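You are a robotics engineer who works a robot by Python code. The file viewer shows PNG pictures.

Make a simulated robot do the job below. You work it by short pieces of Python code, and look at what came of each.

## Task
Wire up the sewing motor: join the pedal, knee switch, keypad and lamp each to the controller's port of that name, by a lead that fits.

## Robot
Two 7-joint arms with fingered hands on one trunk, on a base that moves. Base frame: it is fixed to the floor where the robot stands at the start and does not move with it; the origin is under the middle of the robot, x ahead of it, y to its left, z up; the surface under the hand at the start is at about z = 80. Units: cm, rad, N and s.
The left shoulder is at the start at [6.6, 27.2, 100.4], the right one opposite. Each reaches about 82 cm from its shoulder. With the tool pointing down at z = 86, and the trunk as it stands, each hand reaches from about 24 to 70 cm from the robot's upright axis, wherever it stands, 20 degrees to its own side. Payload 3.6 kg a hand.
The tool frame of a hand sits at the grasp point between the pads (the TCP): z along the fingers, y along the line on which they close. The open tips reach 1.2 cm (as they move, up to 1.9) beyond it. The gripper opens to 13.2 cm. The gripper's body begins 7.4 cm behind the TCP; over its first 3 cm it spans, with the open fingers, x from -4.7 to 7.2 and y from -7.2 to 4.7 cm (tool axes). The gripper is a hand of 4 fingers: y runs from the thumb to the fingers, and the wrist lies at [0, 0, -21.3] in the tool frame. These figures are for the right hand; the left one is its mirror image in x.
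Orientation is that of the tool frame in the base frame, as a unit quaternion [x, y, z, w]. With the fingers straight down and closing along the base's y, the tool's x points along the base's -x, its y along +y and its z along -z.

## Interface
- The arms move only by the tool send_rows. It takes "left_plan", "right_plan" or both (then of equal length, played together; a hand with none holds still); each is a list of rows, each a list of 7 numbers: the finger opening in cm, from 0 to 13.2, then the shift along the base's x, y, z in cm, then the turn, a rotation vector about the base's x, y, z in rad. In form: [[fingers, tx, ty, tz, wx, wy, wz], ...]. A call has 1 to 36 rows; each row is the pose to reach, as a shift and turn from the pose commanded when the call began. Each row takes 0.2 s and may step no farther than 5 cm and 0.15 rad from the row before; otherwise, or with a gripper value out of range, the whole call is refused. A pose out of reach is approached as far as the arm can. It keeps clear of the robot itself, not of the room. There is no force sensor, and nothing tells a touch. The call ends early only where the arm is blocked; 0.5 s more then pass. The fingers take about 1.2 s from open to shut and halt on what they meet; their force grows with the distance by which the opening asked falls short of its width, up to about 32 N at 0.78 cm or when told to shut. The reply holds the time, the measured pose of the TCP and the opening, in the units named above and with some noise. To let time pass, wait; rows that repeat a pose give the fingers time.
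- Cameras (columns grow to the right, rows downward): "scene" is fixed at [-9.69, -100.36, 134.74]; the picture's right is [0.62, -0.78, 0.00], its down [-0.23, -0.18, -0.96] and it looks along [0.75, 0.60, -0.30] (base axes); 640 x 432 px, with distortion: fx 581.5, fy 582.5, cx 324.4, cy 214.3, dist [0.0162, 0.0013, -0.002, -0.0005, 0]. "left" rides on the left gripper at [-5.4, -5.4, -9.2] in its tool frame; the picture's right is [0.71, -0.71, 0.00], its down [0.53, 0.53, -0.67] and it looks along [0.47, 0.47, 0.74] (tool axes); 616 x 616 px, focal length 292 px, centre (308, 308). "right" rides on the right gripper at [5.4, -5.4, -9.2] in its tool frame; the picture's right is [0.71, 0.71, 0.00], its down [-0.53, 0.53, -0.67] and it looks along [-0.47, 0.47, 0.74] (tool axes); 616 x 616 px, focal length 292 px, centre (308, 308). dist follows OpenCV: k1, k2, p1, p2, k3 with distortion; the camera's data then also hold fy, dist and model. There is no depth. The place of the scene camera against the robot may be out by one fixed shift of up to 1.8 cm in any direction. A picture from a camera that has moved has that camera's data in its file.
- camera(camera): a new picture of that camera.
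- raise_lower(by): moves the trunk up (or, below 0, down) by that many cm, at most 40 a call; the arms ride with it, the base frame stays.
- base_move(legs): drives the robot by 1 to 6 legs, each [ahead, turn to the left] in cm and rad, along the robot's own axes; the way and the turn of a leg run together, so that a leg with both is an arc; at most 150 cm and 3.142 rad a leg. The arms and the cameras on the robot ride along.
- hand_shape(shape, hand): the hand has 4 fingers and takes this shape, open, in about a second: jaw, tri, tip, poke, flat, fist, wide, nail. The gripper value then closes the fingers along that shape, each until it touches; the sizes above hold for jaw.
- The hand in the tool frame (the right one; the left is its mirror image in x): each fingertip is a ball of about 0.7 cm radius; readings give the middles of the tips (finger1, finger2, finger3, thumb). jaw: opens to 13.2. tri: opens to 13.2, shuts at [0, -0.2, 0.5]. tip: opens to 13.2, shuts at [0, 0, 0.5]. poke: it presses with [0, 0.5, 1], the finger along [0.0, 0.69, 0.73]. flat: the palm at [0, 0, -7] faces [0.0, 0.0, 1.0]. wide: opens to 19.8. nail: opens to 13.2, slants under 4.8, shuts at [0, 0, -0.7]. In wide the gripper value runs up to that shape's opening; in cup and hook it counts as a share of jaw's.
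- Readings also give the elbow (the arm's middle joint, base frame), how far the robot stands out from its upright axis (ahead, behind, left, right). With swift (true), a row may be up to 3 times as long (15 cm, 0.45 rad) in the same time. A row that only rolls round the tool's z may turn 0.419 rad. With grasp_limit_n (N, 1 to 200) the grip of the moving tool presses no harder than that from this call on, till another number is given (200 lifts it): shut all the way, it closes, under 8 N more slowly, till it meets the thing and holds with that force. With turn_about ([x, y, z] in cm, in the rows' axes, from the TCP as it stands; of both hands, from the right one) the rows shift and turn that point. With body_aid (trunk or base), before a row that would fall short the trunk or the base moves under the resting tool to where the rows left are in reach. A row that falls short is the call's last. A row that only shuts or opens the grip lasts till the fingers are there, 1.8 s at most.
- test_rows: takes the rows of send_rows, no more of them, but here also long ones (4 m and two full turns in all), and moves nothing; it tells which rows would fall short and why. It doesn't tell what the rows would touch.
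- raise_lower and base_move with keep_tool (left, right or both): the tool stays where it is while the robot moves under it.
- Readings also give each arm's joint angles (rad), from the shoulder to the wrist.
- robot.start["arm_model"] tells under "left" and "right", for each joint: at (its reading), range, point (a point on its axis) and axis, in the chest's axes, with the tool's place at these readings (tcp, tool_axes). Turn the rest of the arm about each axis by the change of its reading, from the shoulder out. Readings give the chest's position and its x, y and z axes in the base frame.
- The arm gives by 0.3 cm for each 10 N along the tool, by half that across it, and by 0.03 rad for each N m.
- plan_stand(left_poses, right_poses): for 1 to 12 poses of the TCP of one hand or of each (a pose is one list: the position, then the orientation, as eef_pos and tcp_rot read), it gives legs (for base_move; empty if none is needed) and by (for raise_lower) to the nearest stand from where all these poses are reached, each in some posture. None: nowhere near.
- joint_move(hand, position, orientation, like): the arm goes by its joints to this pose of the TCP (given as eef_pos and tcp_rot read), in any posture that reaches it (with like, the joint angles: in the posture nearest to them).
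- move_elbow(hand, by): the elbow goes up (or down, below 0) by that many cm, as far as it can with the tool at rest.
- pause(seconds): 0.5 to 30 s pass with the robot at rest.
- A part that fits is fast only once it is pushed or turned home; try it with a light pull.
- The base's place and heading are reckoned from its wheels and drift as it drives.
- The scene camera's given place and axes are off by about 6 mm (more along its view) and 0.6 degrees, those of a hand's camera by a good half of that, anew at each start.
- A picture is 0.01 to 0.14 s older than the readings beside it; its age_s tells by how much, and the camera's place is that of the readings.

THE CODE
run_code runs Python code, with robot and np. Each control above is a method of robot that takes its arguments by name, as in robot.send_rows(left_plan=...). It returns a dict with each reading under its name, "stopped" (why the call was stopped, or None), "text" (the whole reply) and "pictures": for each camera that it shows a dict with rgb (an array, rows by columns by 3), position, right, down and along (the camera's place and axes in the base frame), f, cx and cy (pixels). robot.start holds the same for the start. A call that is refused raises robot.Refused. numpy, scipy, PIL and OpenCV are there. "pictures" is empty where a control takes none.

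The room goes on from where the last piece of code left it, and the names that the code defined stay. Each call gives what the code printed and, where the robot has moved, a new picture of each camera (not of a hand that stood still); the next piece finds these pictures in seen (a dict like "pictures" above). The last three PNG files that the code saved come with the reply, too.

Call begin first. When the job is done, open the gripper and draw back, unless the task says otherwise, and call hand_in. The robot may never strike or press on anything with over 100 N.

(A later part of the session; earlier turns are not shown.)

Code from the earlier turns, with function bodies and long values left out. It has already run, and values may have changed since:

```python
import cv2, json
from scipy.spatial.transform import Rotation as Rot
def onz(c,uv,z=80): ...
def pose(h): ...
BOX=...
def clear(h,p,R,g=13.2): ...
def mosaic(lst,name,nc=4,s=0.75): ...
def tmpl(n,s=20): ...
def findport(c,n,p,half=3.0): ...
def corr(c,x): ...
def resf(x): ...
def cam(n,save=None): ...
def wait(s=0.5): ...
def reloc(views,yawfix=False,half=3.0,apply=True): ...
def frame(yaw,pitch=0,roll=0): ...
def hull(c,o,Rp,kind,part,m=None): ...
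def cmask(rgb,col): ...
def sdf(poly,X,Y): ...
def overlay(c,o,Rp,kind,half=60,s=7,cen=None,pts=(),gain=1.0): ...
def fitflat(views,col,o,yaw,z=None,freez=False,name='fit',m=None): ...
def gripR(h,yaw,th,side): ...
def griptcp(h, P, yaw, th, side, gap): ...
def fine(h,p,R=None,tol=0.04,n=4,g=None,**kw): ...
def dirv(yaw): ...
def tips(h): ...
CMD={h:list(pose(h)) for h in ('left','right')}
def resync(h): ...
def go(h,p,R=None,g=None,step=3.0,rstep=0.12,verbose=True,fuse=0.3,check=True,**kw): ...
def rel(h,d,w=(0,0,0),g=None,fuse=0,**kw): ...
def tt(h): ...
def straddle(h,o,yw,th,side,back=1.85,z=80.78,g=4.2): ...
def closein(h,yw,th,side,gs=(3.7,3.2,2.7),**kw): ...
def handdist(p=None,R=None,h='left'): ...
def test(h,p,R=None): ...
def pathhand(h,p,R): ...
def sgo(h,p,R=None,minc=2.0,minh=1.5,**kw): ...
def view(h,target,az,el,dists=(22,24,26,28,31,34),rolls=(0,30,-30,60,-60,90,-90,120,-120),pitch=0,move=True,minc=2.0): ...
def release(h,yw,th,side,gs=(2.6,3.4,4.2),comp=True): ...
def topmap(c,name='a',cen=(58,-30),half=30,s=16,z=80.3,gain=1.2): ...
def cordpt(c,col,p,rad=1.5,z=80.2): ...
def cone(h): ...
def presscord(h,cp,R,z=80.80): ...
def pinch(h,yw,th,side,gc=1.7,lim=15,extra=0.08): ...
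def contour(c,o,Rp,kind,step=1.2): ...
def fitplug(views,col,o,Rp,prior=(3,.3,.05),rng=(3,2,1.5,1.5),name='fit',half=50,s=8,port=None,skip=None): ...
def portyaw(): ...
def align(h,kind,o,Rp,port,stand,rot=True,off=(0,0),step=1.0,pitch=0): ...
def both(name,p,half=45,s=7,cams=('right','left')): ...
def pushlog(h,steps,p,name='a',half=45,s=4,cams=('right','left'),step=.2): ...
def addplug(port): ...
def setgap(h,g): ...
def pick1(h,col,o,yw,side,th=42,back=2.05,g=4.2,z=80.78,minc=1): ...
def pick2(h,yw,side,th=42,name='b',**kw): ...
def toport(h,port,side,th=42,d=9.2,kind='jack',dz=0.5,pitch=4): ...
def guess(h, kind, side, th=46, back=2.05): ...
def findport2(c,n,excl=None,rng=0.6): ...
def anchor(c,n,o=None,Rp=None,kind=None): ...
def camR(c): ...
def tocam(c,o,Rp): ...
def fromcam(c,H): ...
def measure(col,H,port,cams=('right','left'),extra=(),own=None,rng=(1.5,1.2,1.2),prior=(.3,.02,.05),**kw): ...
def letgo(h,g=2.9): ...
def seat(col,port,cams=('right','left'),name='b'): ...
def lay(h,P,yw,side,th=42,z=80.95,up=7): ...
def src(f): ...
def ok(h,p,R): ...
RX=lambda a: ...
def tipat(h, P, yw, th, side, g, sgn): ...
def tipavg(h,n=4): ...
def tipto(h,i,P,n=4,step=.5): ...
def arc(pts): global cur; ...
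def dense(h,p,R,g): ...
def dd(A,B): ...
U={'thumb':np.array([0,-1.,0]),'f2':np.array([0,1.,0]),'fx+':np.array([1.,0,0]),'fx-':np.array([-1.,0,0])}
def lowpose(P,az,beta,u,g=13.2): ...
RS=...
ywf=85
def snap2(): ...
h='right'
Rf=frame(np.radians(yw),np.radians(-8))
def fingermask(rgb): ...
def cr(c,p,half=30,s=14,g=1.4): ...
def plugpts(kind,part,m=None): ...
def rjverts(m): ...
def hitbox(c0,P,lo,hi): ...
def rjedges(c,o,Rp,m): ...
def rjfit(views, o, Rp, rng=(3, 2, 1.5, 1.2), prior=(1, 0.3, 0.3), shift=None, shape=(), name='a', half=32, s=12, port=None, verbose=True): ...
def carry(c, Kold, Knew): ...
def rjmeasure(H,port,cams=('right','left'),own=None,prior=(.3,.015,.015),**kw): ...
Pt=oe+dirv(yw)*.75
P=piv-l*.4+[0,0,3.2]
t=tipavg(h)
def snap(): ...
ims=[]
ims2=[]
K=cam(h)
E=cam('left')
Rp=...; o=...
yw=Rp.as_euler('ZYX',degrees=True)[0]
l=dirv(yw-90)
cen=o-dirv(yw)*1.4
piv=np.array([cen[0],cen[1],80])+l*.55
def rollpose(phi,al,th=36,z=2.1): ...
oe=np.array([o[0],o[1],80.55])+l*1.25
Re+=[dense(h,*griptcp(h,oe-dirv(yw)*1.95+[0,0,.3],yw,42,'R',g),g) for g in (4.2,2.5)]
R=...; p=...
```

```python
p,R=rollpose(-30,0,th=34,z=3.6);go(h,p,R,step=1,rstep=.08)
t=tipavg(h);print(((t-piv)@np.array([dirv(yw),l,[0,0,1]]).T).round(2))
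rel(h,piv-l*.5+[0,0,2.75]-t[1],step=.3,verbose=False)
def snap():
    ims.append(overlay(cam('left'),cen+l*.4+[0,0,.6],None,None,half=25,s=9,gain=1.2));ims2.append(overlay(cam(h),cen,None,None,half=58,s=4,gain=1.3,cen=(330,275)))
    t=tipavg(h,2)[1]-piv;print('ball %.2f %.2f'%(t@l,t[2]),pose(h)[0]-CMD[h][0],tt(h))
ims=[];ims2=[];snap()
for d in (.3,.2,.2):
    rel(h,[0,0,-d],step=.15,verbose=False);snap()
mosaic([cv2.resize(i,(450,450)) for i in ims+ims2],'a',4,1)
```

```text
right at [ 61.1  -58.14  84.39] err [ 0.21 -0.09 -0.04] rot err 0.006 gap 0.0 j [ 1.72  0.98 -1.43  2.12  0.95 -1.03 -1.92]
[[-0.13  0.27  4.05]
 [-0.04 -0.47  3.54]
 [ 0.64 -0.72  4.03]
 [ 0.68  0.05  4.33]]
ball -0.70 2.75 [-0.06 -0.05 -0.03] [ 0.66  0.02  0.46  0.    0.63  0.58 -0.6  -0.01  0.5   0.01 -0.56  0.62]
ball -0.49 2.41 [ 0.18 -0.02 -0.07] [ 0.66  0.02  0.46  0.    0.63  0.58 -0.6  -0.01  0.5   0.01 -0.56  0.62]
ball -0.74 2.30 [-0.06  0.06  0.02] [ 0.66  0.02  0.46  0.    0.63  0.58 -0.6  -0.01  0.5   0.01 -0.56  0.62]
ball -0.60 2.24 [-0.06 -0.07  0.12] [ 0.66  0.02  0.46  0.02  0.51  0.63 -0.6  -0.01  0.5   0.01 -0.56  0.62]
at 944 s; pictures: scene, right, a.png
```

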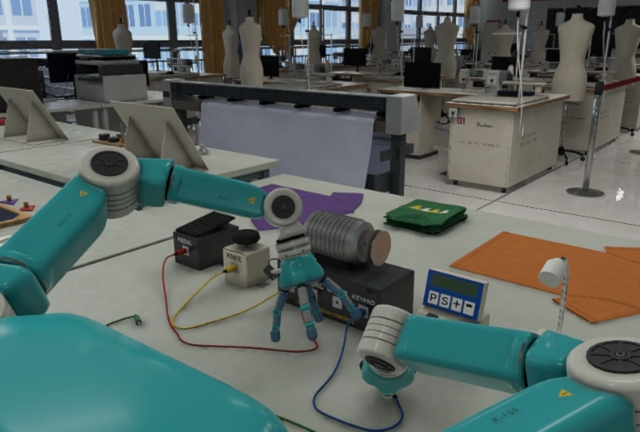

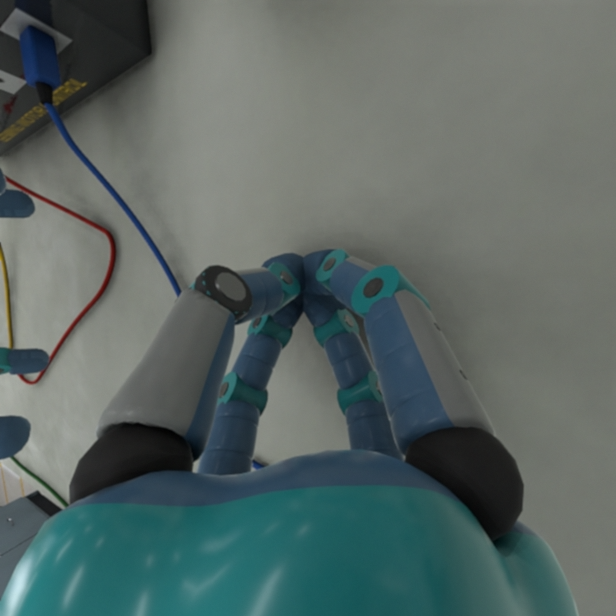

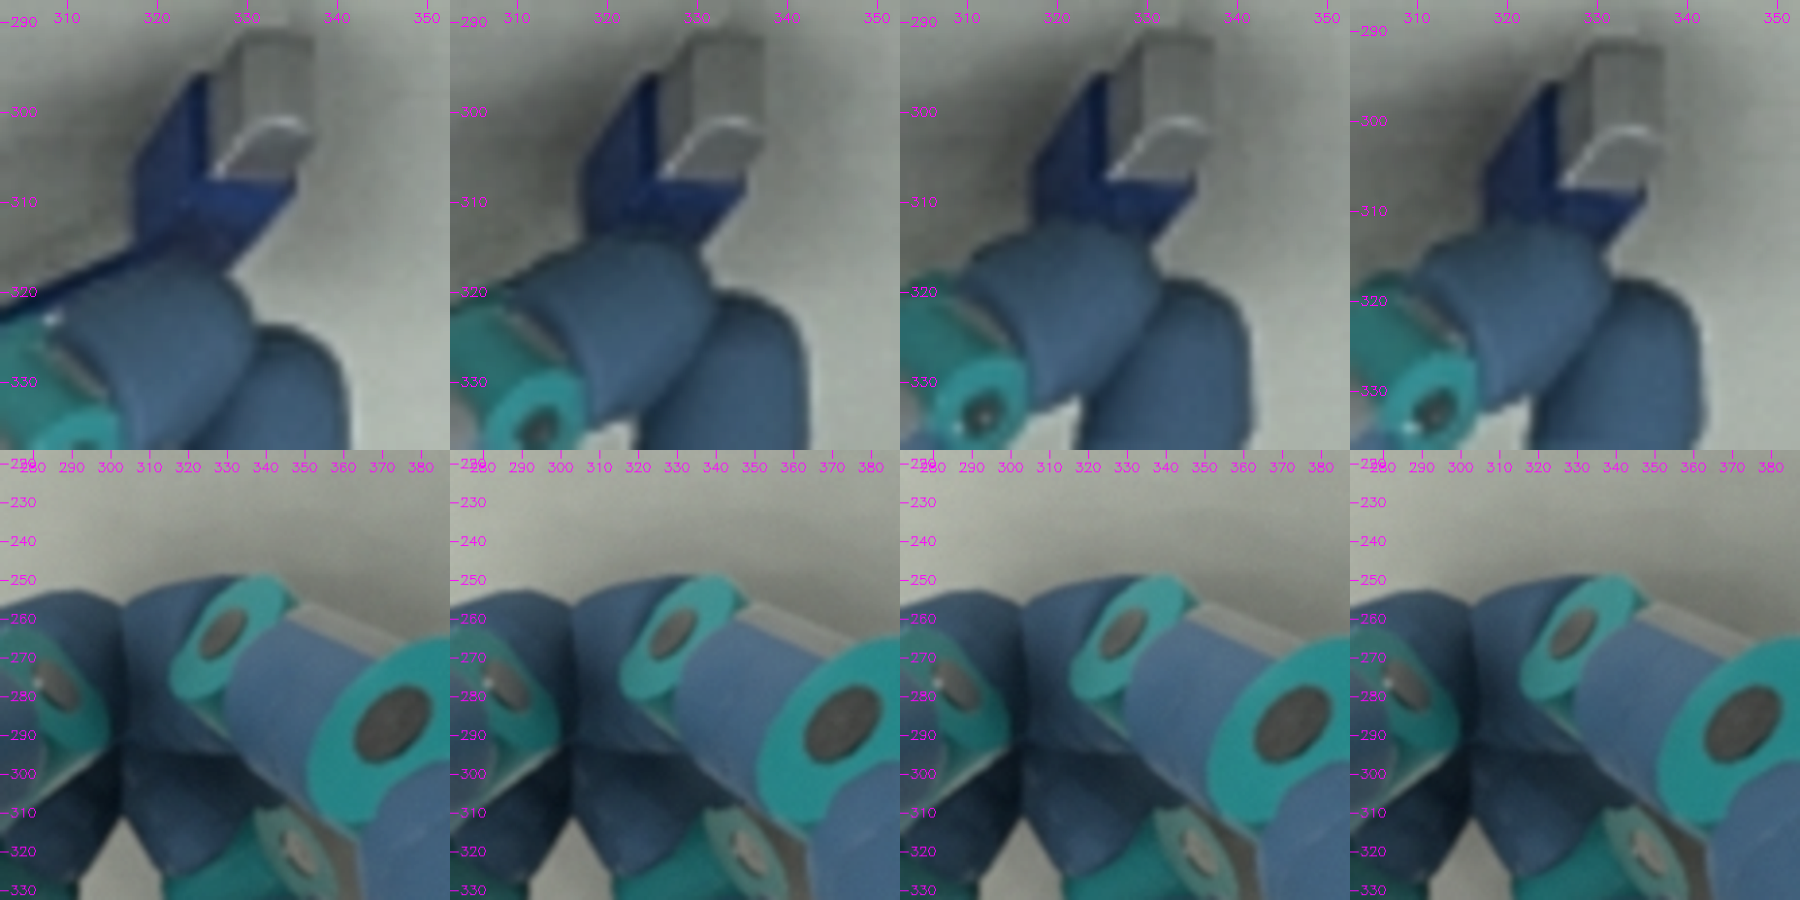

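```python
rel(h,[0,0,-.08],verbose=False)
def turn(deg,dz=0):
    Q=Rot.from_rotvec(dirv(yw)*np.radians(deg));pv=piv+[0,0,.05]
    go(h,pv+Q.apply(CMD[h][0]-pv)+[0,0,dz],Q*CMD[h][1],fuse=0,step=.3,rstep=.04,verbose=False)
ims=[];ims2=[]
for d in (12,12,12):
    turn(d);snap()
mosaic([cv2.resize(i,(450,450)) for i in ims+ims2],'a',3,1)
```

```text
ball -0.08 2.14 [ 0.01 -0.14  0.02] [ 0.66  0.02  0.46  0.02  0.51  0.63 -0.6  -0.01  0.5   0.01 -0.56  0.62]
ball 0.42 2.16 [ 0.12 -0.04  0.05] [ 0.66  0.02  0.46  0.02  0.51  0.63 -0.6  -0.01  0.5   0.01 -0.56  0.62]
ball 0.85 1.89 [ 0.12 -0.07 -0.11] [ 0.66  0.02  0.46  0.02  0.51  0.63 -0.6  -0.01  0.5   0.01 -0.56  0.62]
at 949 s; pictures: scene, right, a.png
```

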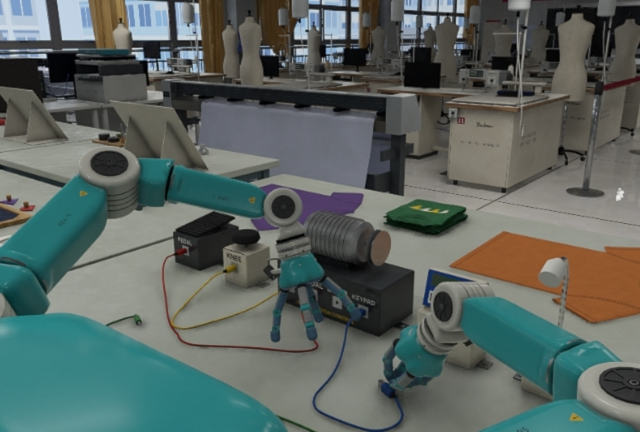

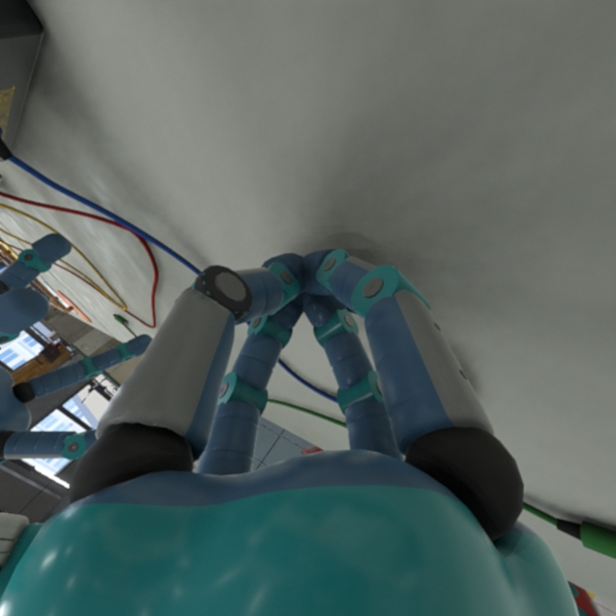

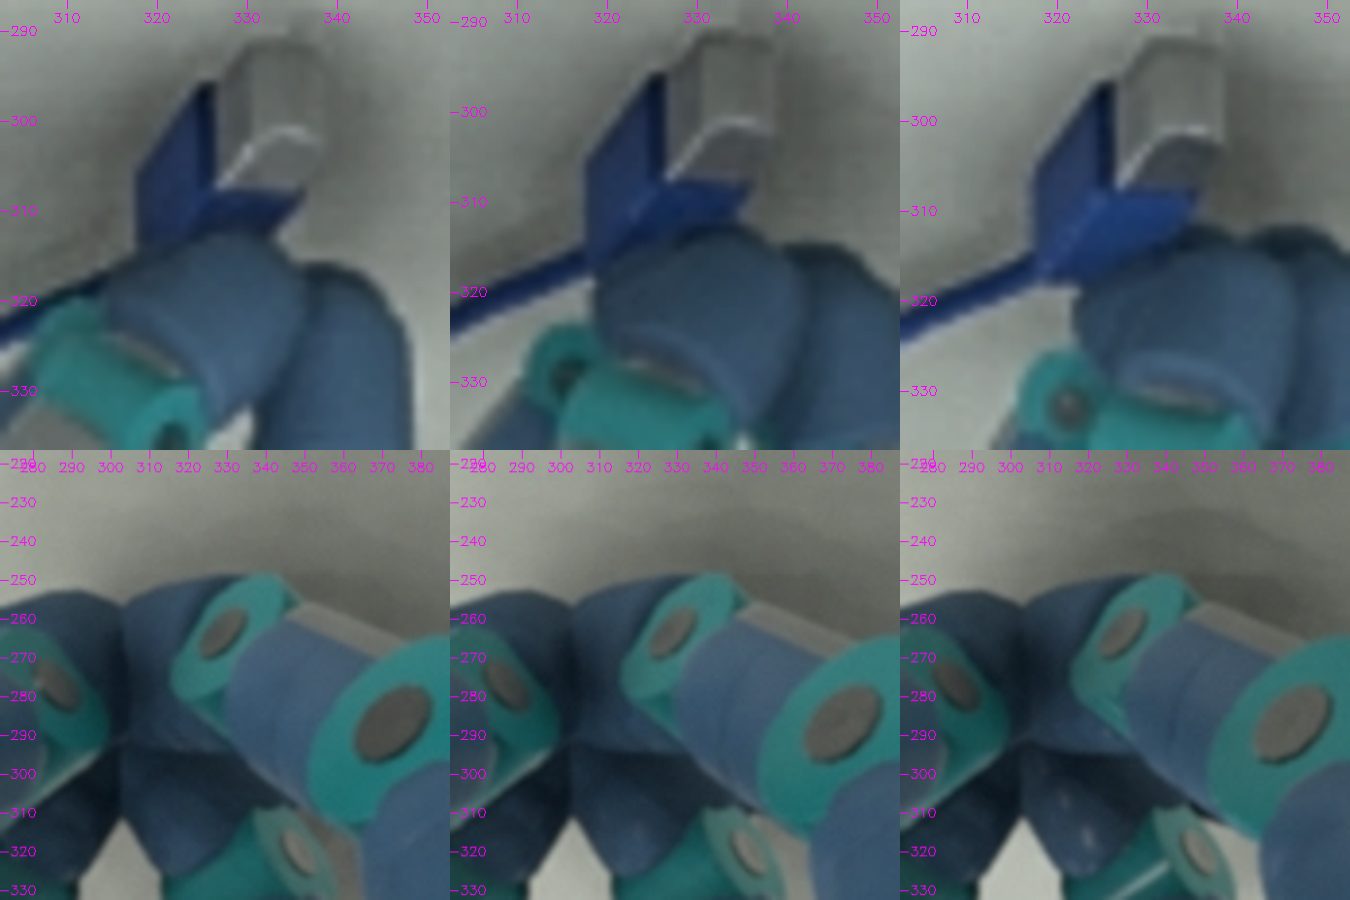

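```python
rel(h,[0,0,2.5],step=.5,verbose=False)
p,R=griptcp(h,[cen[0],cen[1],84.5],yw,42,'R',4.2);go(h,p,R,verbose=False,step=1.5);setgap(h,4.2)
l=dirv(yw+90);cen=o-dirv(yw)*1.3;piv=np.array([cen[0],cen[1],80])+l*.55
tipto(h,0,piv-l*2.4+[0,0,2.8]);tipto(h,0,piv-l*2.4+[0,0,1.6])
K=cam(h);E=cam('left')
o,Rp=rjfit([K,E],o,frame(np.radians(yw))*RX(90),rng=(4,3,2,1.5,1.2),prior=(.3,.2,.03),shift=[0,.15],half=36,s=12,name='b')
yw=Rp.as_euler('ZYX',degrees=True)[0];l=dirv(yw+90);cen=o-dirv(yw)*1.3;piv=np.array([cen[0],cen[1],80])+l*.55
tipto(h,0,piv-l*2.05+[0,0,1.45])
def snap():
    ims.append(overlay(cam('left'),cen+l*.6+[0,0,.3],None,None,half=25,s=7,gain=1.2));ims2.append(overlay(cam(h),cen,None,None,half=58,s=3,gain=1.3,cen=(350,250)))
    t=tipavg(h,2)[0]-piv;print('ball %.2f %.2f'%(t@l,t[2]),pose(h)[0]-CMD[h][0])
ims=[];ims2=[];cur=np.array([-2.05,1.4]);snap()
arc([(-1.75,1.45),(-1.45,1.72),(-1.1,1.9)])
mosaic([cv2.resize(i,(400,400)) for i in ims+ims2],'a',4,1)
```

```text
front [ 61.71 -56.98  80.89] yaw 65.7 pitch -0.4 roll 89.2 rms 0.21 [104, 40] sd [0.04 0.08 0.07] [1.3 0.6 0.6]
shifts [[0.0, 0.0, 0.0], [0.03, -0.03, 0.1]]
ball -2.15 1.49 [0.17 0.01 0.02]
ball -1.82 1.53 [ 0.08 -0.1  -0.  ]
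ball -1.48 1.79 [ 0.06 -0.08 -0.  ]
ball -1.13 2.12 [ 0.06 -0.05  0.14]
at 958 s; pictures: scene, right, b.png, a.png
```

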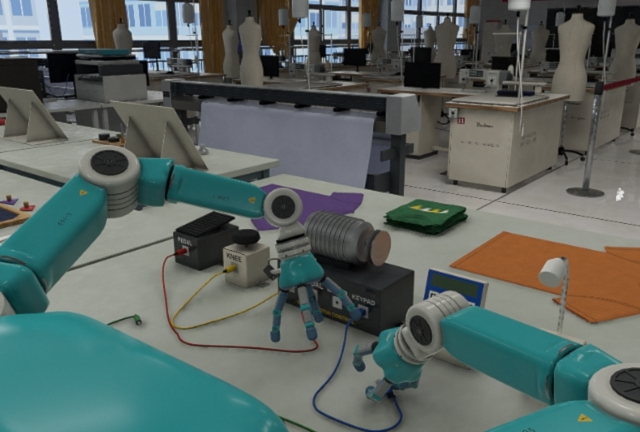

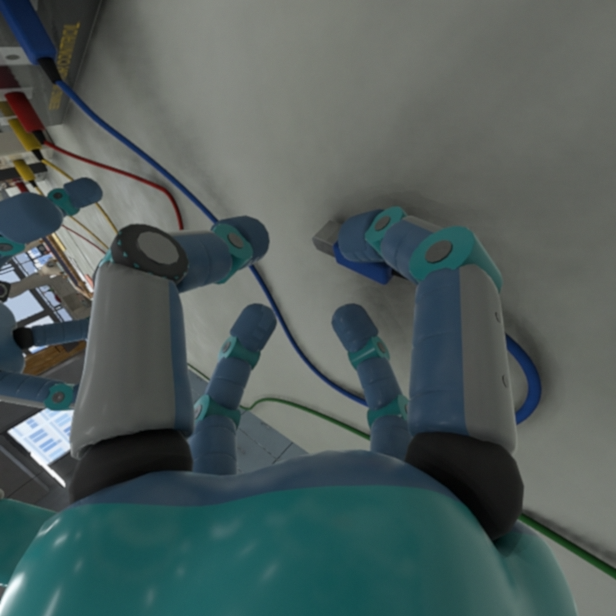

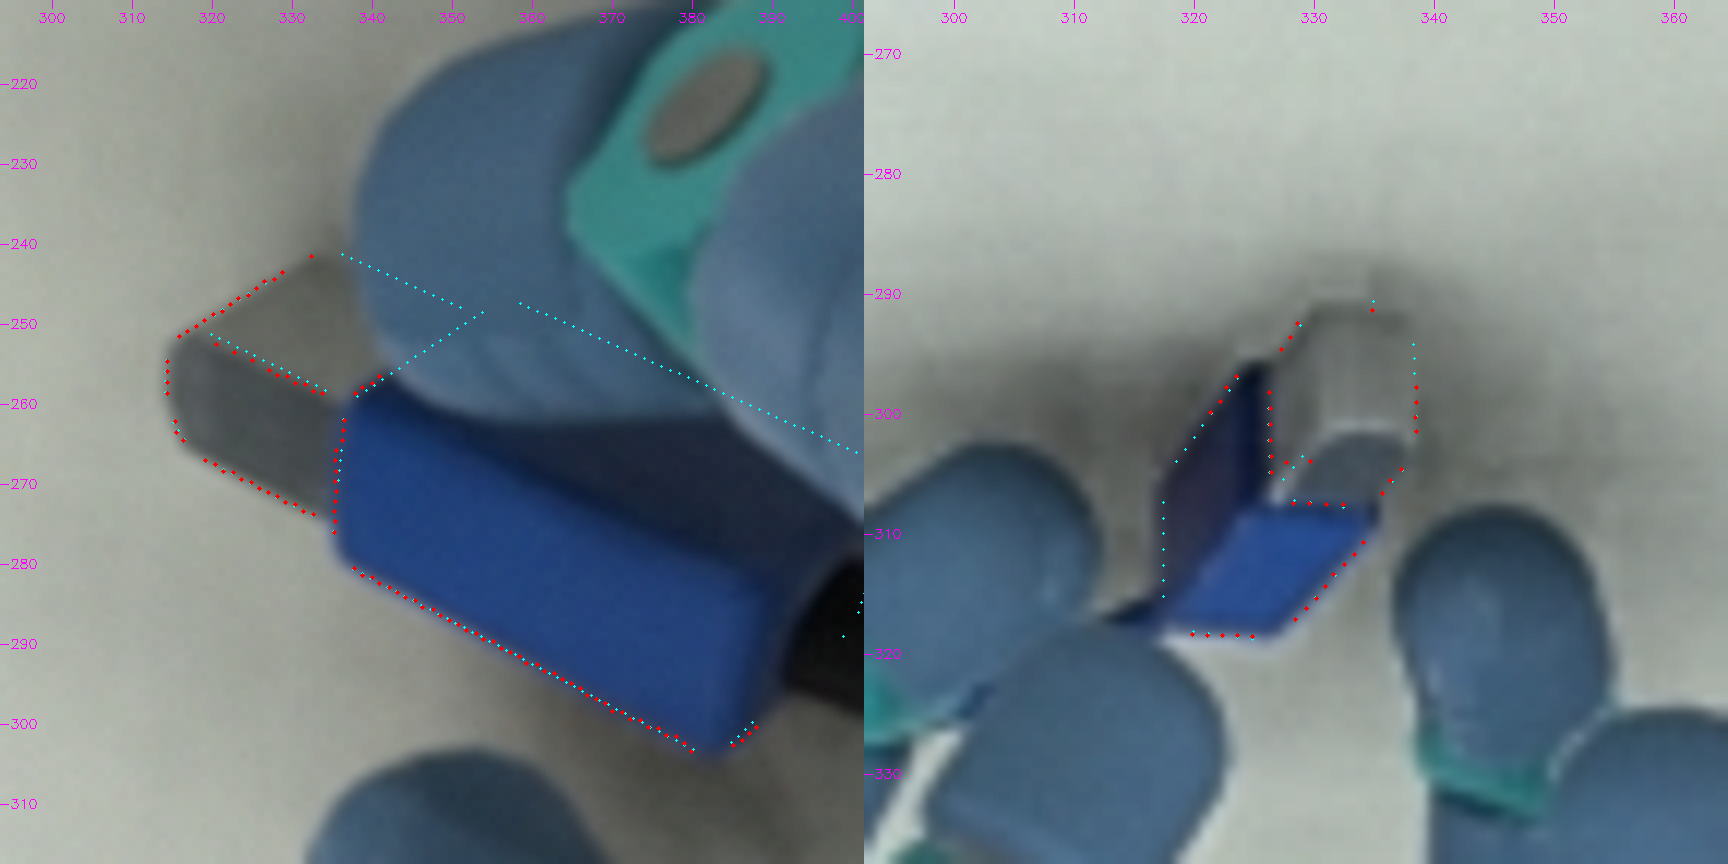

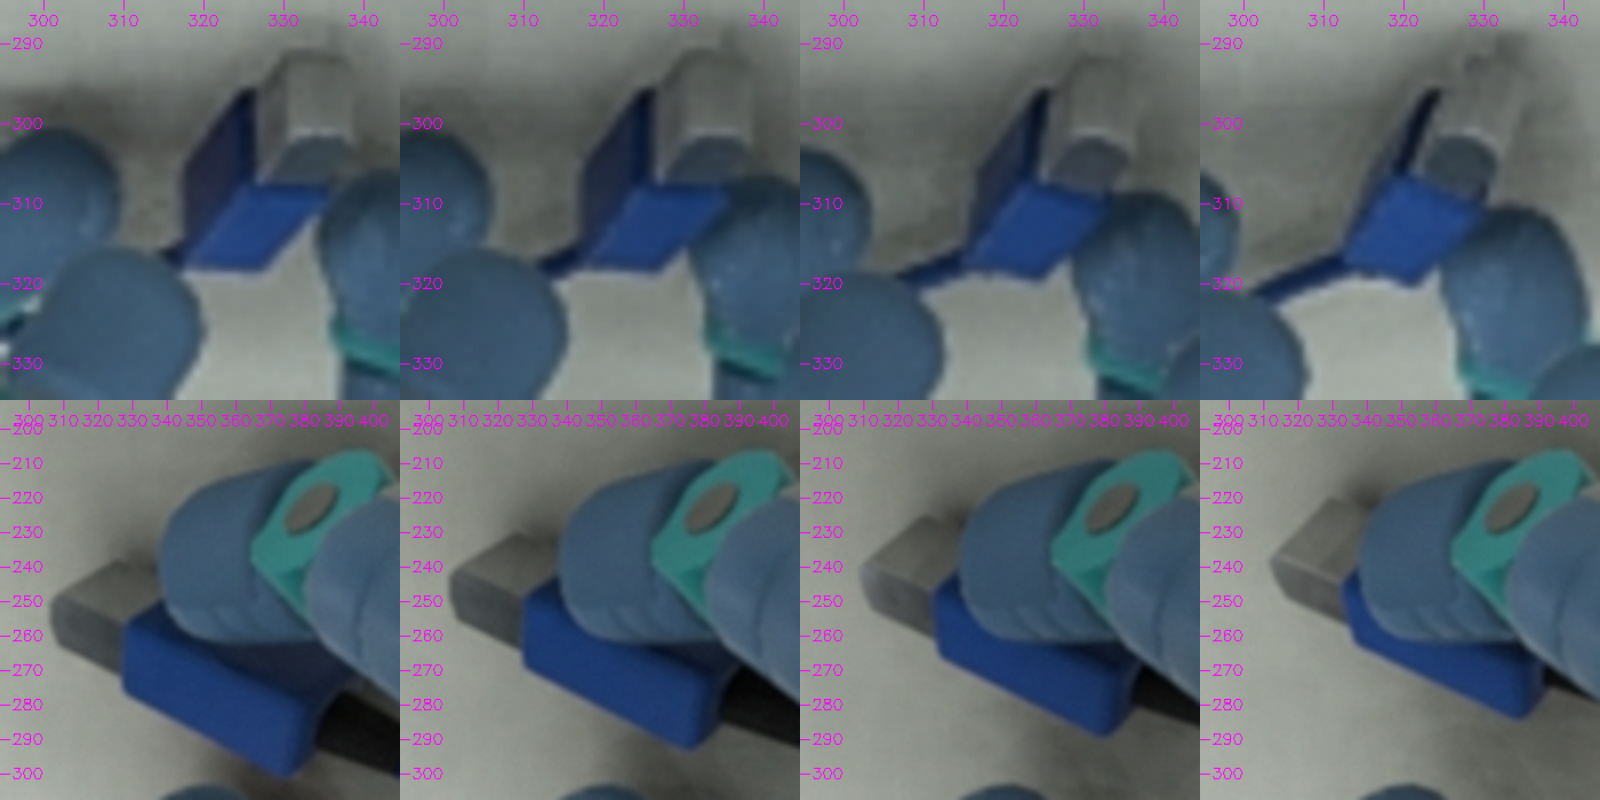

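```python
ims=[];ims2=[]
arc([(-.8,1.92),(-.5,1.92),(-.2,1.88)])
mosaic([cv2.resize(i,(450,450)) for i in ims+ims2],'a',3,1)
```

```text
ball -0.77 1.90 [ 0.03  0.02 -0.09]
ball -0.54 1.94 [ 0.05 -0.09 -0.06]
ball -0.22 1.83 [ 0.04 -0.08 -0.12]
at 961 s; pictures: scene, right, a.png
```

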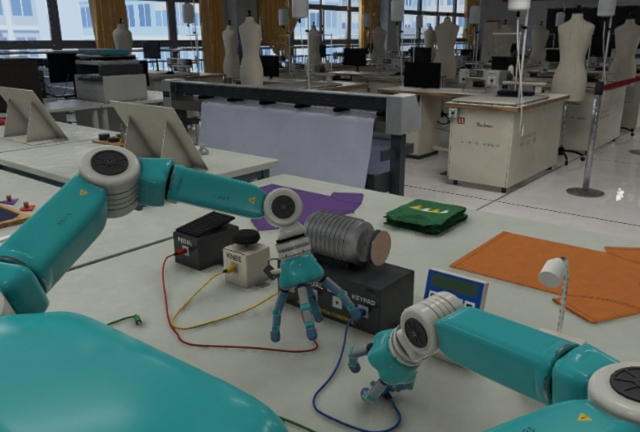

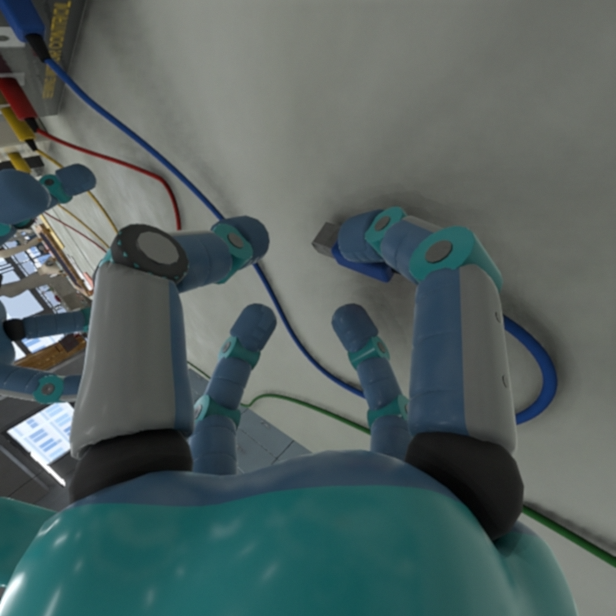

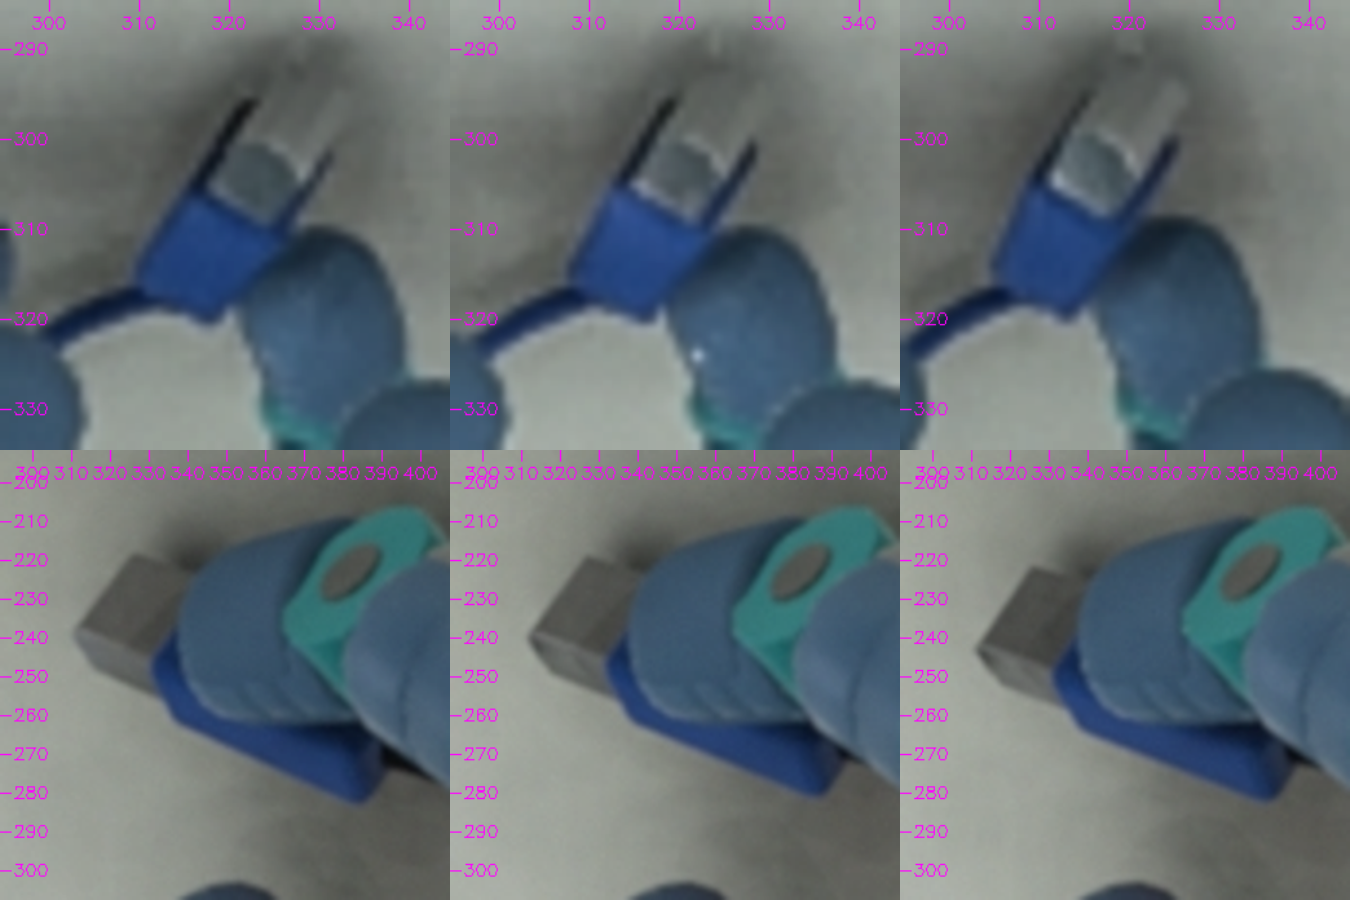

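```python
ims=[];ims2=[]
arc([(0,2.05),(.2,2.2),(.4,2.3)])
mosaic([cv2.resize(i,(450,450)) for i in ims+ims2],'a',3,1)
```

```text
ball -0.09 2.11 [ 0.14 -0.04 -0.02]
ball 0.10 2.40 [ 0.13 -0.08  0.12]
ball 0.28 2.48 [ 0.15 -0.09  0.11]
at 963 s; pictures: scene, right, a.png
```

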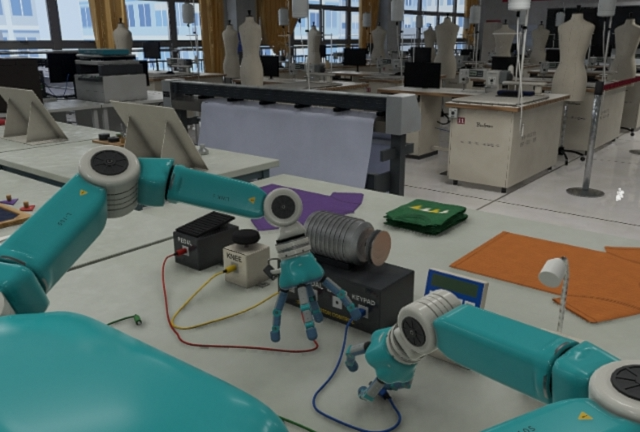

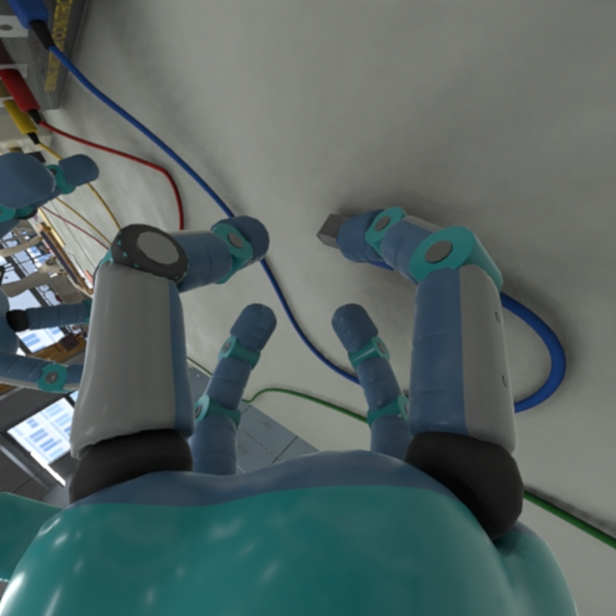

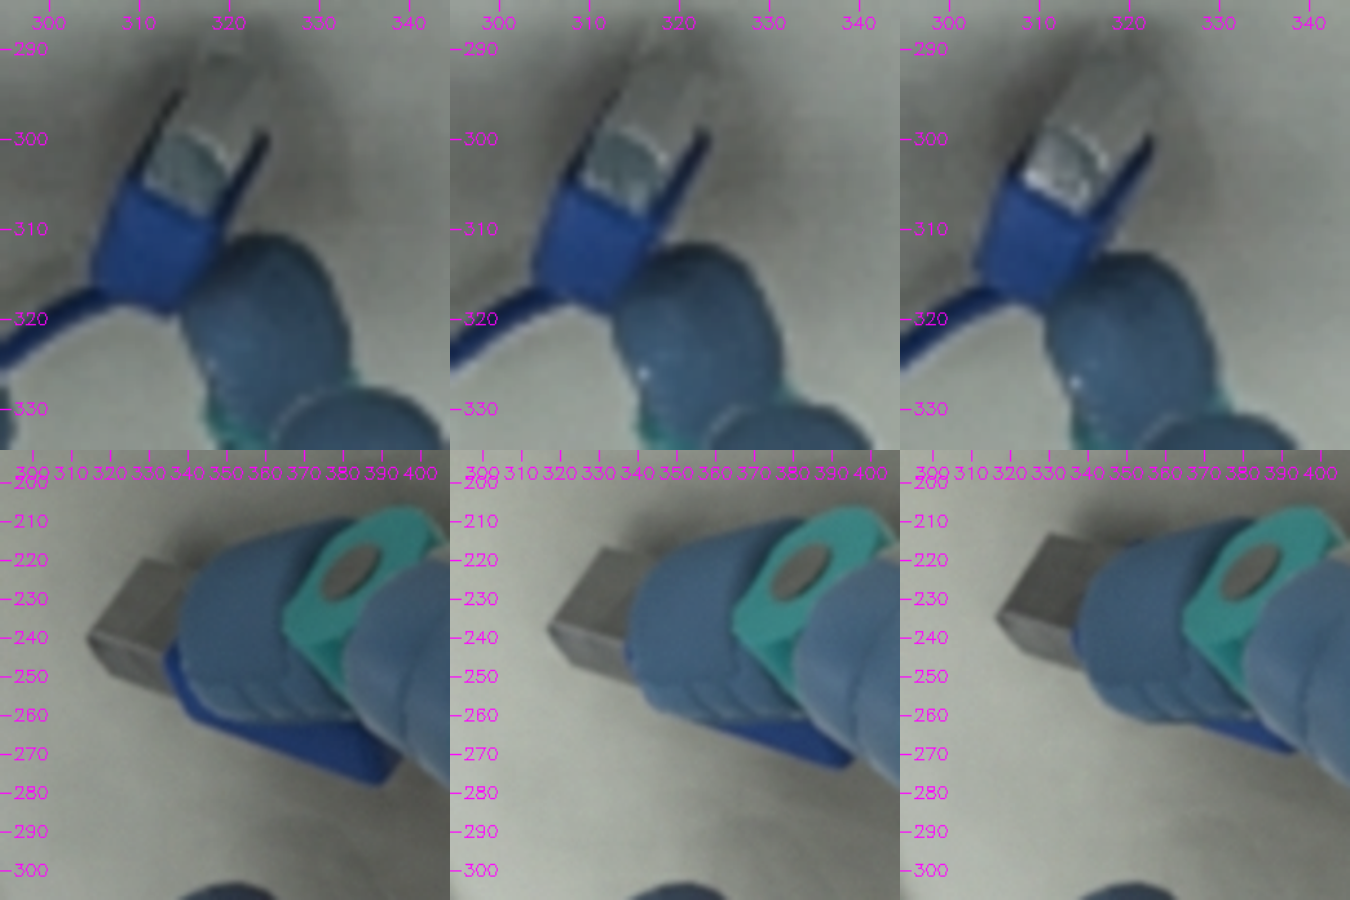

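```python
ims=[];ims2=[]
arc([(.6,2.32),(.8,2.3),(1.0,2.24)])
mosaic([cv2.resize(i,(450,450)) for i in ims+ims2],'a',3,1)
```

```text
ball 0.58 2.54 [ 0.06 -0.03  0.15]
ball 0.95 2.37 [-0.1   0.01 -0.  ]
ball 0.98 2.33 [ 0.04 -0.08  0.02]
at 965 s; pictures: scene, right, a.png
```

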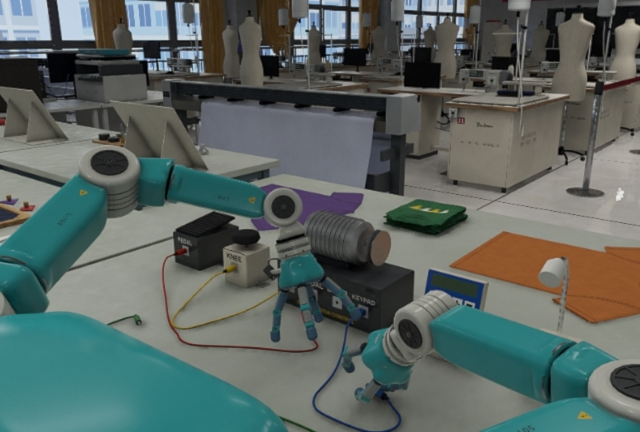

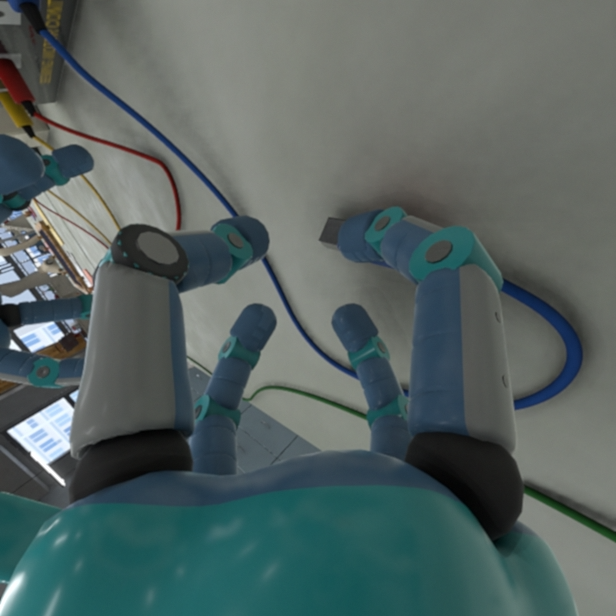

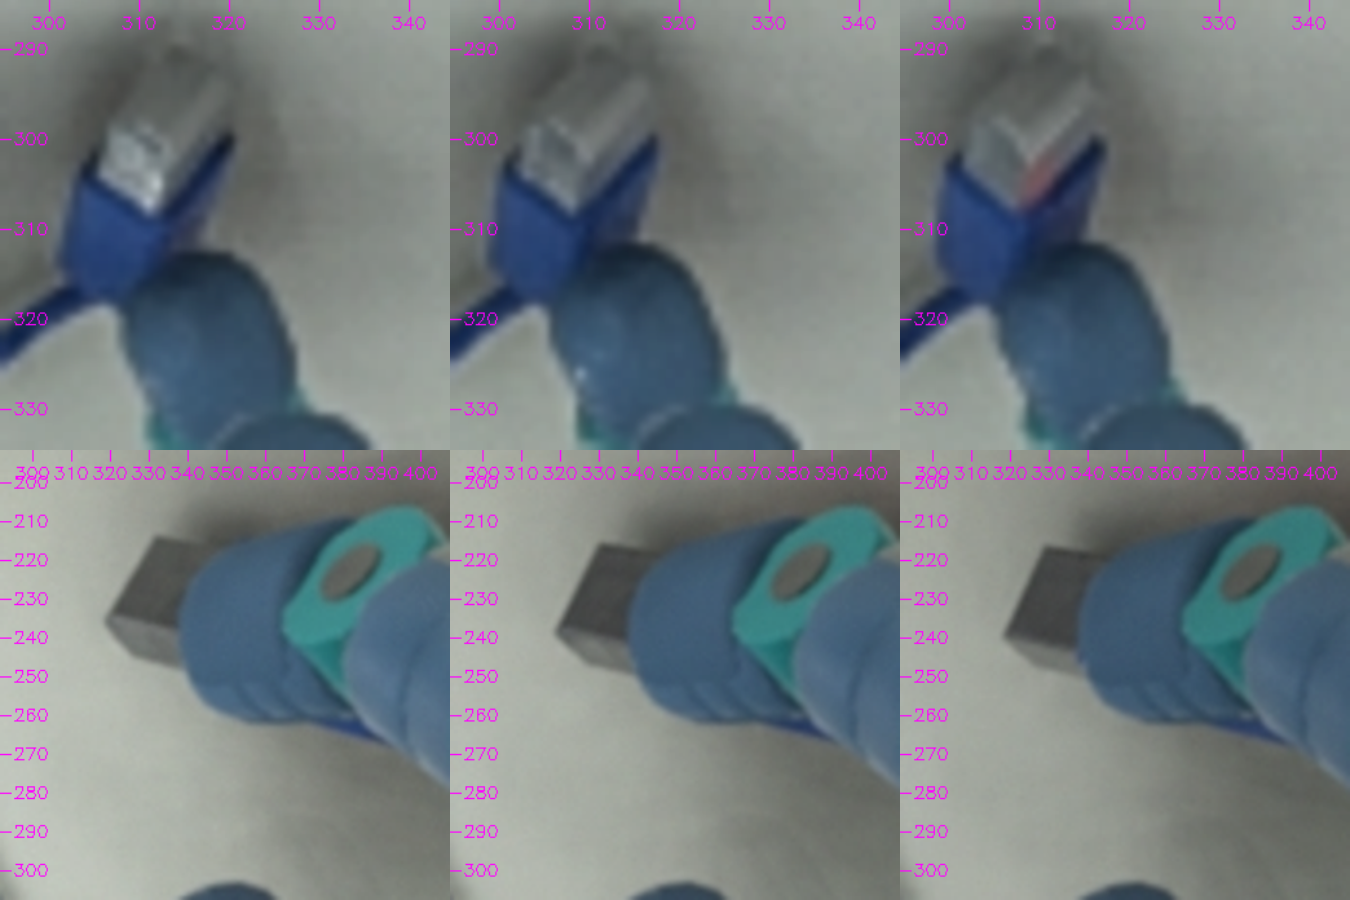

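```python
ims=[];ims2=[]
arc([(1.35,2.14),(1.7,1.98),(1.95,1.8),(2.1,1.68)])
mosaic([cv2.resize(i,(450,450)) for i in ims+ims2],'a',4,1)
```

```text
ball 1.33 2.20 [ 0.04 -0.08 -0.01]
ball 1.72 2.09 [ 0.18  0.01 -0.04]
ball 1.97 1.99 [ 0.1  -0.14  0.04]
ball 2.22 1.90 [ 0.09 -0.06  0.07]
at 969 s; pictures: scene, right, a.png
```

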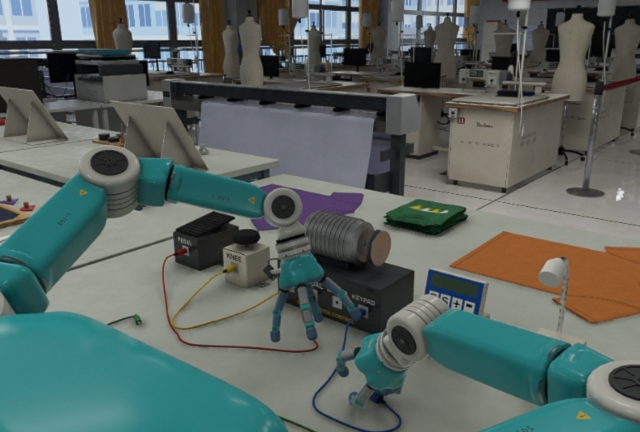

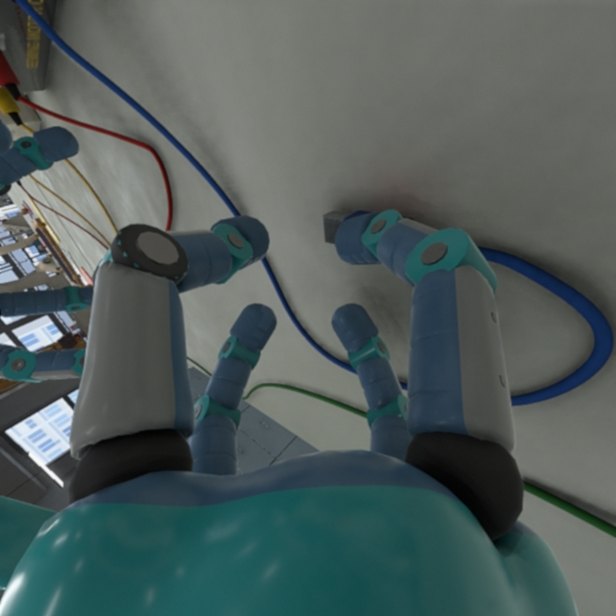

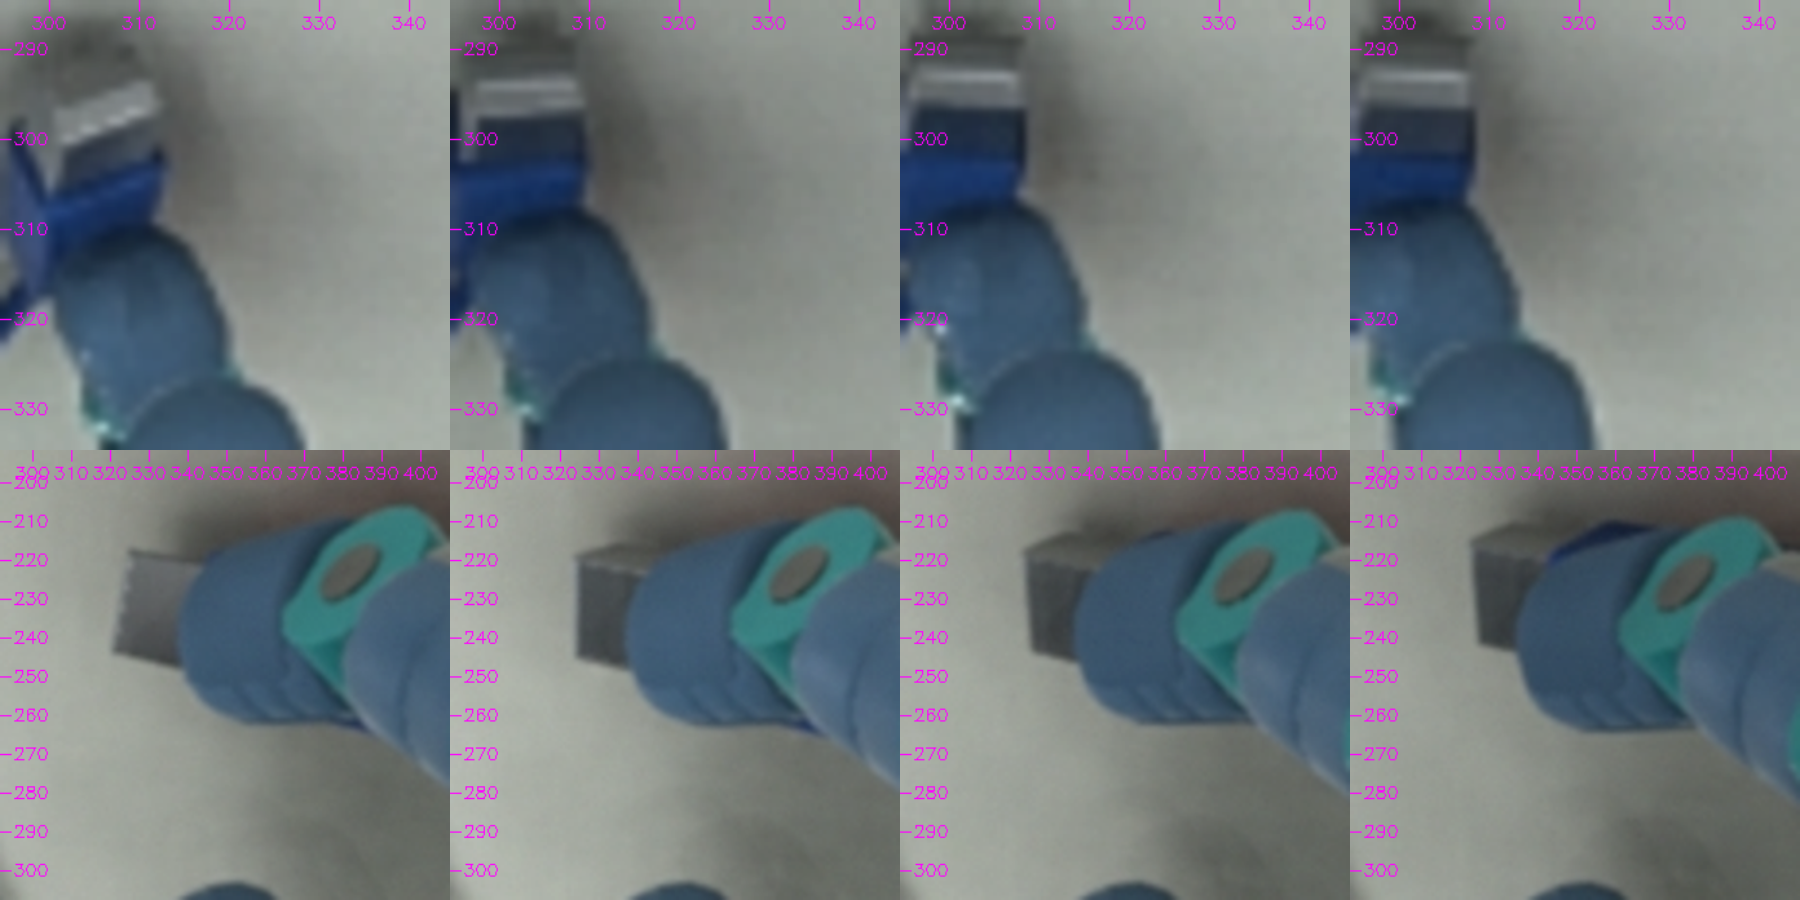

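```python
K=cam(h);E=cam('left')
q=onz(E,(301.3,296.3),80.98);print(q,onz(K,(324.3,228),81.1))
of=q-dirv(72)*1.08;of[2]=80.6
of,Rf=rjfit([K,E],of,frame(np.radians(72)),rng=(4,3,2,1.5,1.2),prior=(.3,.1,.03),shift=[.15,0],half=30,s=14,name='b')
ywf=Rf.as_euler('ZYX',degrees=True)[0]
Pt=of+dirv(ywf)*.72;Pt[2]=81.65
RS=[dense('right',*CMD['right'],4.2)]+[dense('right',*griptcp('right',of-dirv(ywf)*1.95+[0,0,.23],ywf,42,'R',g),g) for g in (4.2,2.5)]
for az in (-108,-100):
    p,R=lowpose(Pt,az,12,U['thumb']);A=dense('left',p,R,13.2)
    print(az,[float(dd(A,B)[0]) for B in RS],'box %.1f'%min(np.linalg.norm(q[:3]-np.clip(q[:3],lo,hi))-q[3] for q in A for lo,hi in BOX),A[-1],ok('left',p,R)[:30])
```

```text
[ 59.14 -55.    80.98] [ 59.27 -55.14  81.1 ]
front [ 58.94 -56.22  80.58] yaw 75.4 pitch 17.3 roll -0.6 rms 0.27 [41, 19] sd [0.05 0.13 0.08] [1.1 2.8 0.9]
shifts [[-0.01, -0.01, 0.12], [0.0, 0.0, 0.0]]
Traceback (most recent call last):
  File "code155", line 4, in <module>
    of,Rf=rjfit([K,E],of,frame(np.radians(72)),rng=(4,3,2,1.5,1.2),prior=(.3,.1,.03),shift=[.15,0],half=30,s=14,name='b')
          ~~~~~^^^^^^^^^^^^^^^^^^^^^^^^^^^^^^^^^^^^^^^^^^^^^^^^^^^^^^^^^^^^^^^^^^^^^^^^^^^^^^^^^^^^^^^^^^^^^^^^^^^^^^^^^^
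  File "code122", line 94, in rjfit
    mosaic(ims,name,2,1)
    ~~~~~~^^^^^^^^^^^^^^
  File "code11", line 18, in mosaic
    Image.fromarray(np.vstack([np.hstack(ims[i:i+nc]) for i in range(0,len(ims),nc)])).save(name+'.png')
                               ~~~~~~~~~^^^^^^^^^^^^^
ValueError: all the input array dimensions except for the concatenation axis must match exactly, but along dimension 0, the array at index 0 has size 810 and the array at index 1 has size 840
at 969 s; pictures: none, as the robot has not moved
```

```python
of=q-dirv(72)*1.08;of[2]=80.6
of,Rf=rjfit([K,E],of,frame(np.radians(74)),rng=(3,2,1.5,1.2),prior=(.2,.03,.02),shift=[.15,0],half=36,s=12,name='b')
ywf=Rf.as_euler('ZYX',degrees=True)[0]
Pt=of+dirv(ywf)*.72;Pt[2]=81.65
RS=[dense('right',*CMD['right'],4.2)]+[dense('right',*griptcp('right',of-dirv(ywf)*1.95+[0,0,.23],ywf,42,'R',g),g) for g in (4.2,2.5)]
for az in (-108,-100):
    p,R=lowpose(Pt,az,12,U['thumb']);A=dense('left',p,R,13.2)
    print(az,[float(dd(A,B)[0]) for B in RS],'box %.1f'%min(np.linalg.norm(q[:3]-np.clip(q[:3],lo,hi))-q[3] for q in A for lo,hi in BOX),A[-1],ok('left',p,R)[:30])
print(tipavg(h))
```

```text
front [ 58.93 -56.06  80.57] yaw 75.9 pitch 0.1 roll -0.3 rms 0.28 [49, 23] sd [0.03 0.08 0.05] [0.9 1.1 0.7]
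shifts [[0.03, 0.0, 0.02], [0.0, 0.0, 0.0]]
-108 [0.33, 0.91, 0.37] box 3.9 [ 56.84 -44.2   85.5    2.8 ] every row is in reach | left f
-100 [0.18, 0.91, 0.37] box 4.4 [ 55.31 -44.62  85.5    2.8 ] every row is in reach | left f
[[ 58.68 -56.97  81.9 ]
 [ 55.13 -55.53  81.7 ]
 [ 56.32 -52.79  84.31]
 [ 59.8  -54.41  84.52]]
at 969 s; pictures: scene, b.png
```

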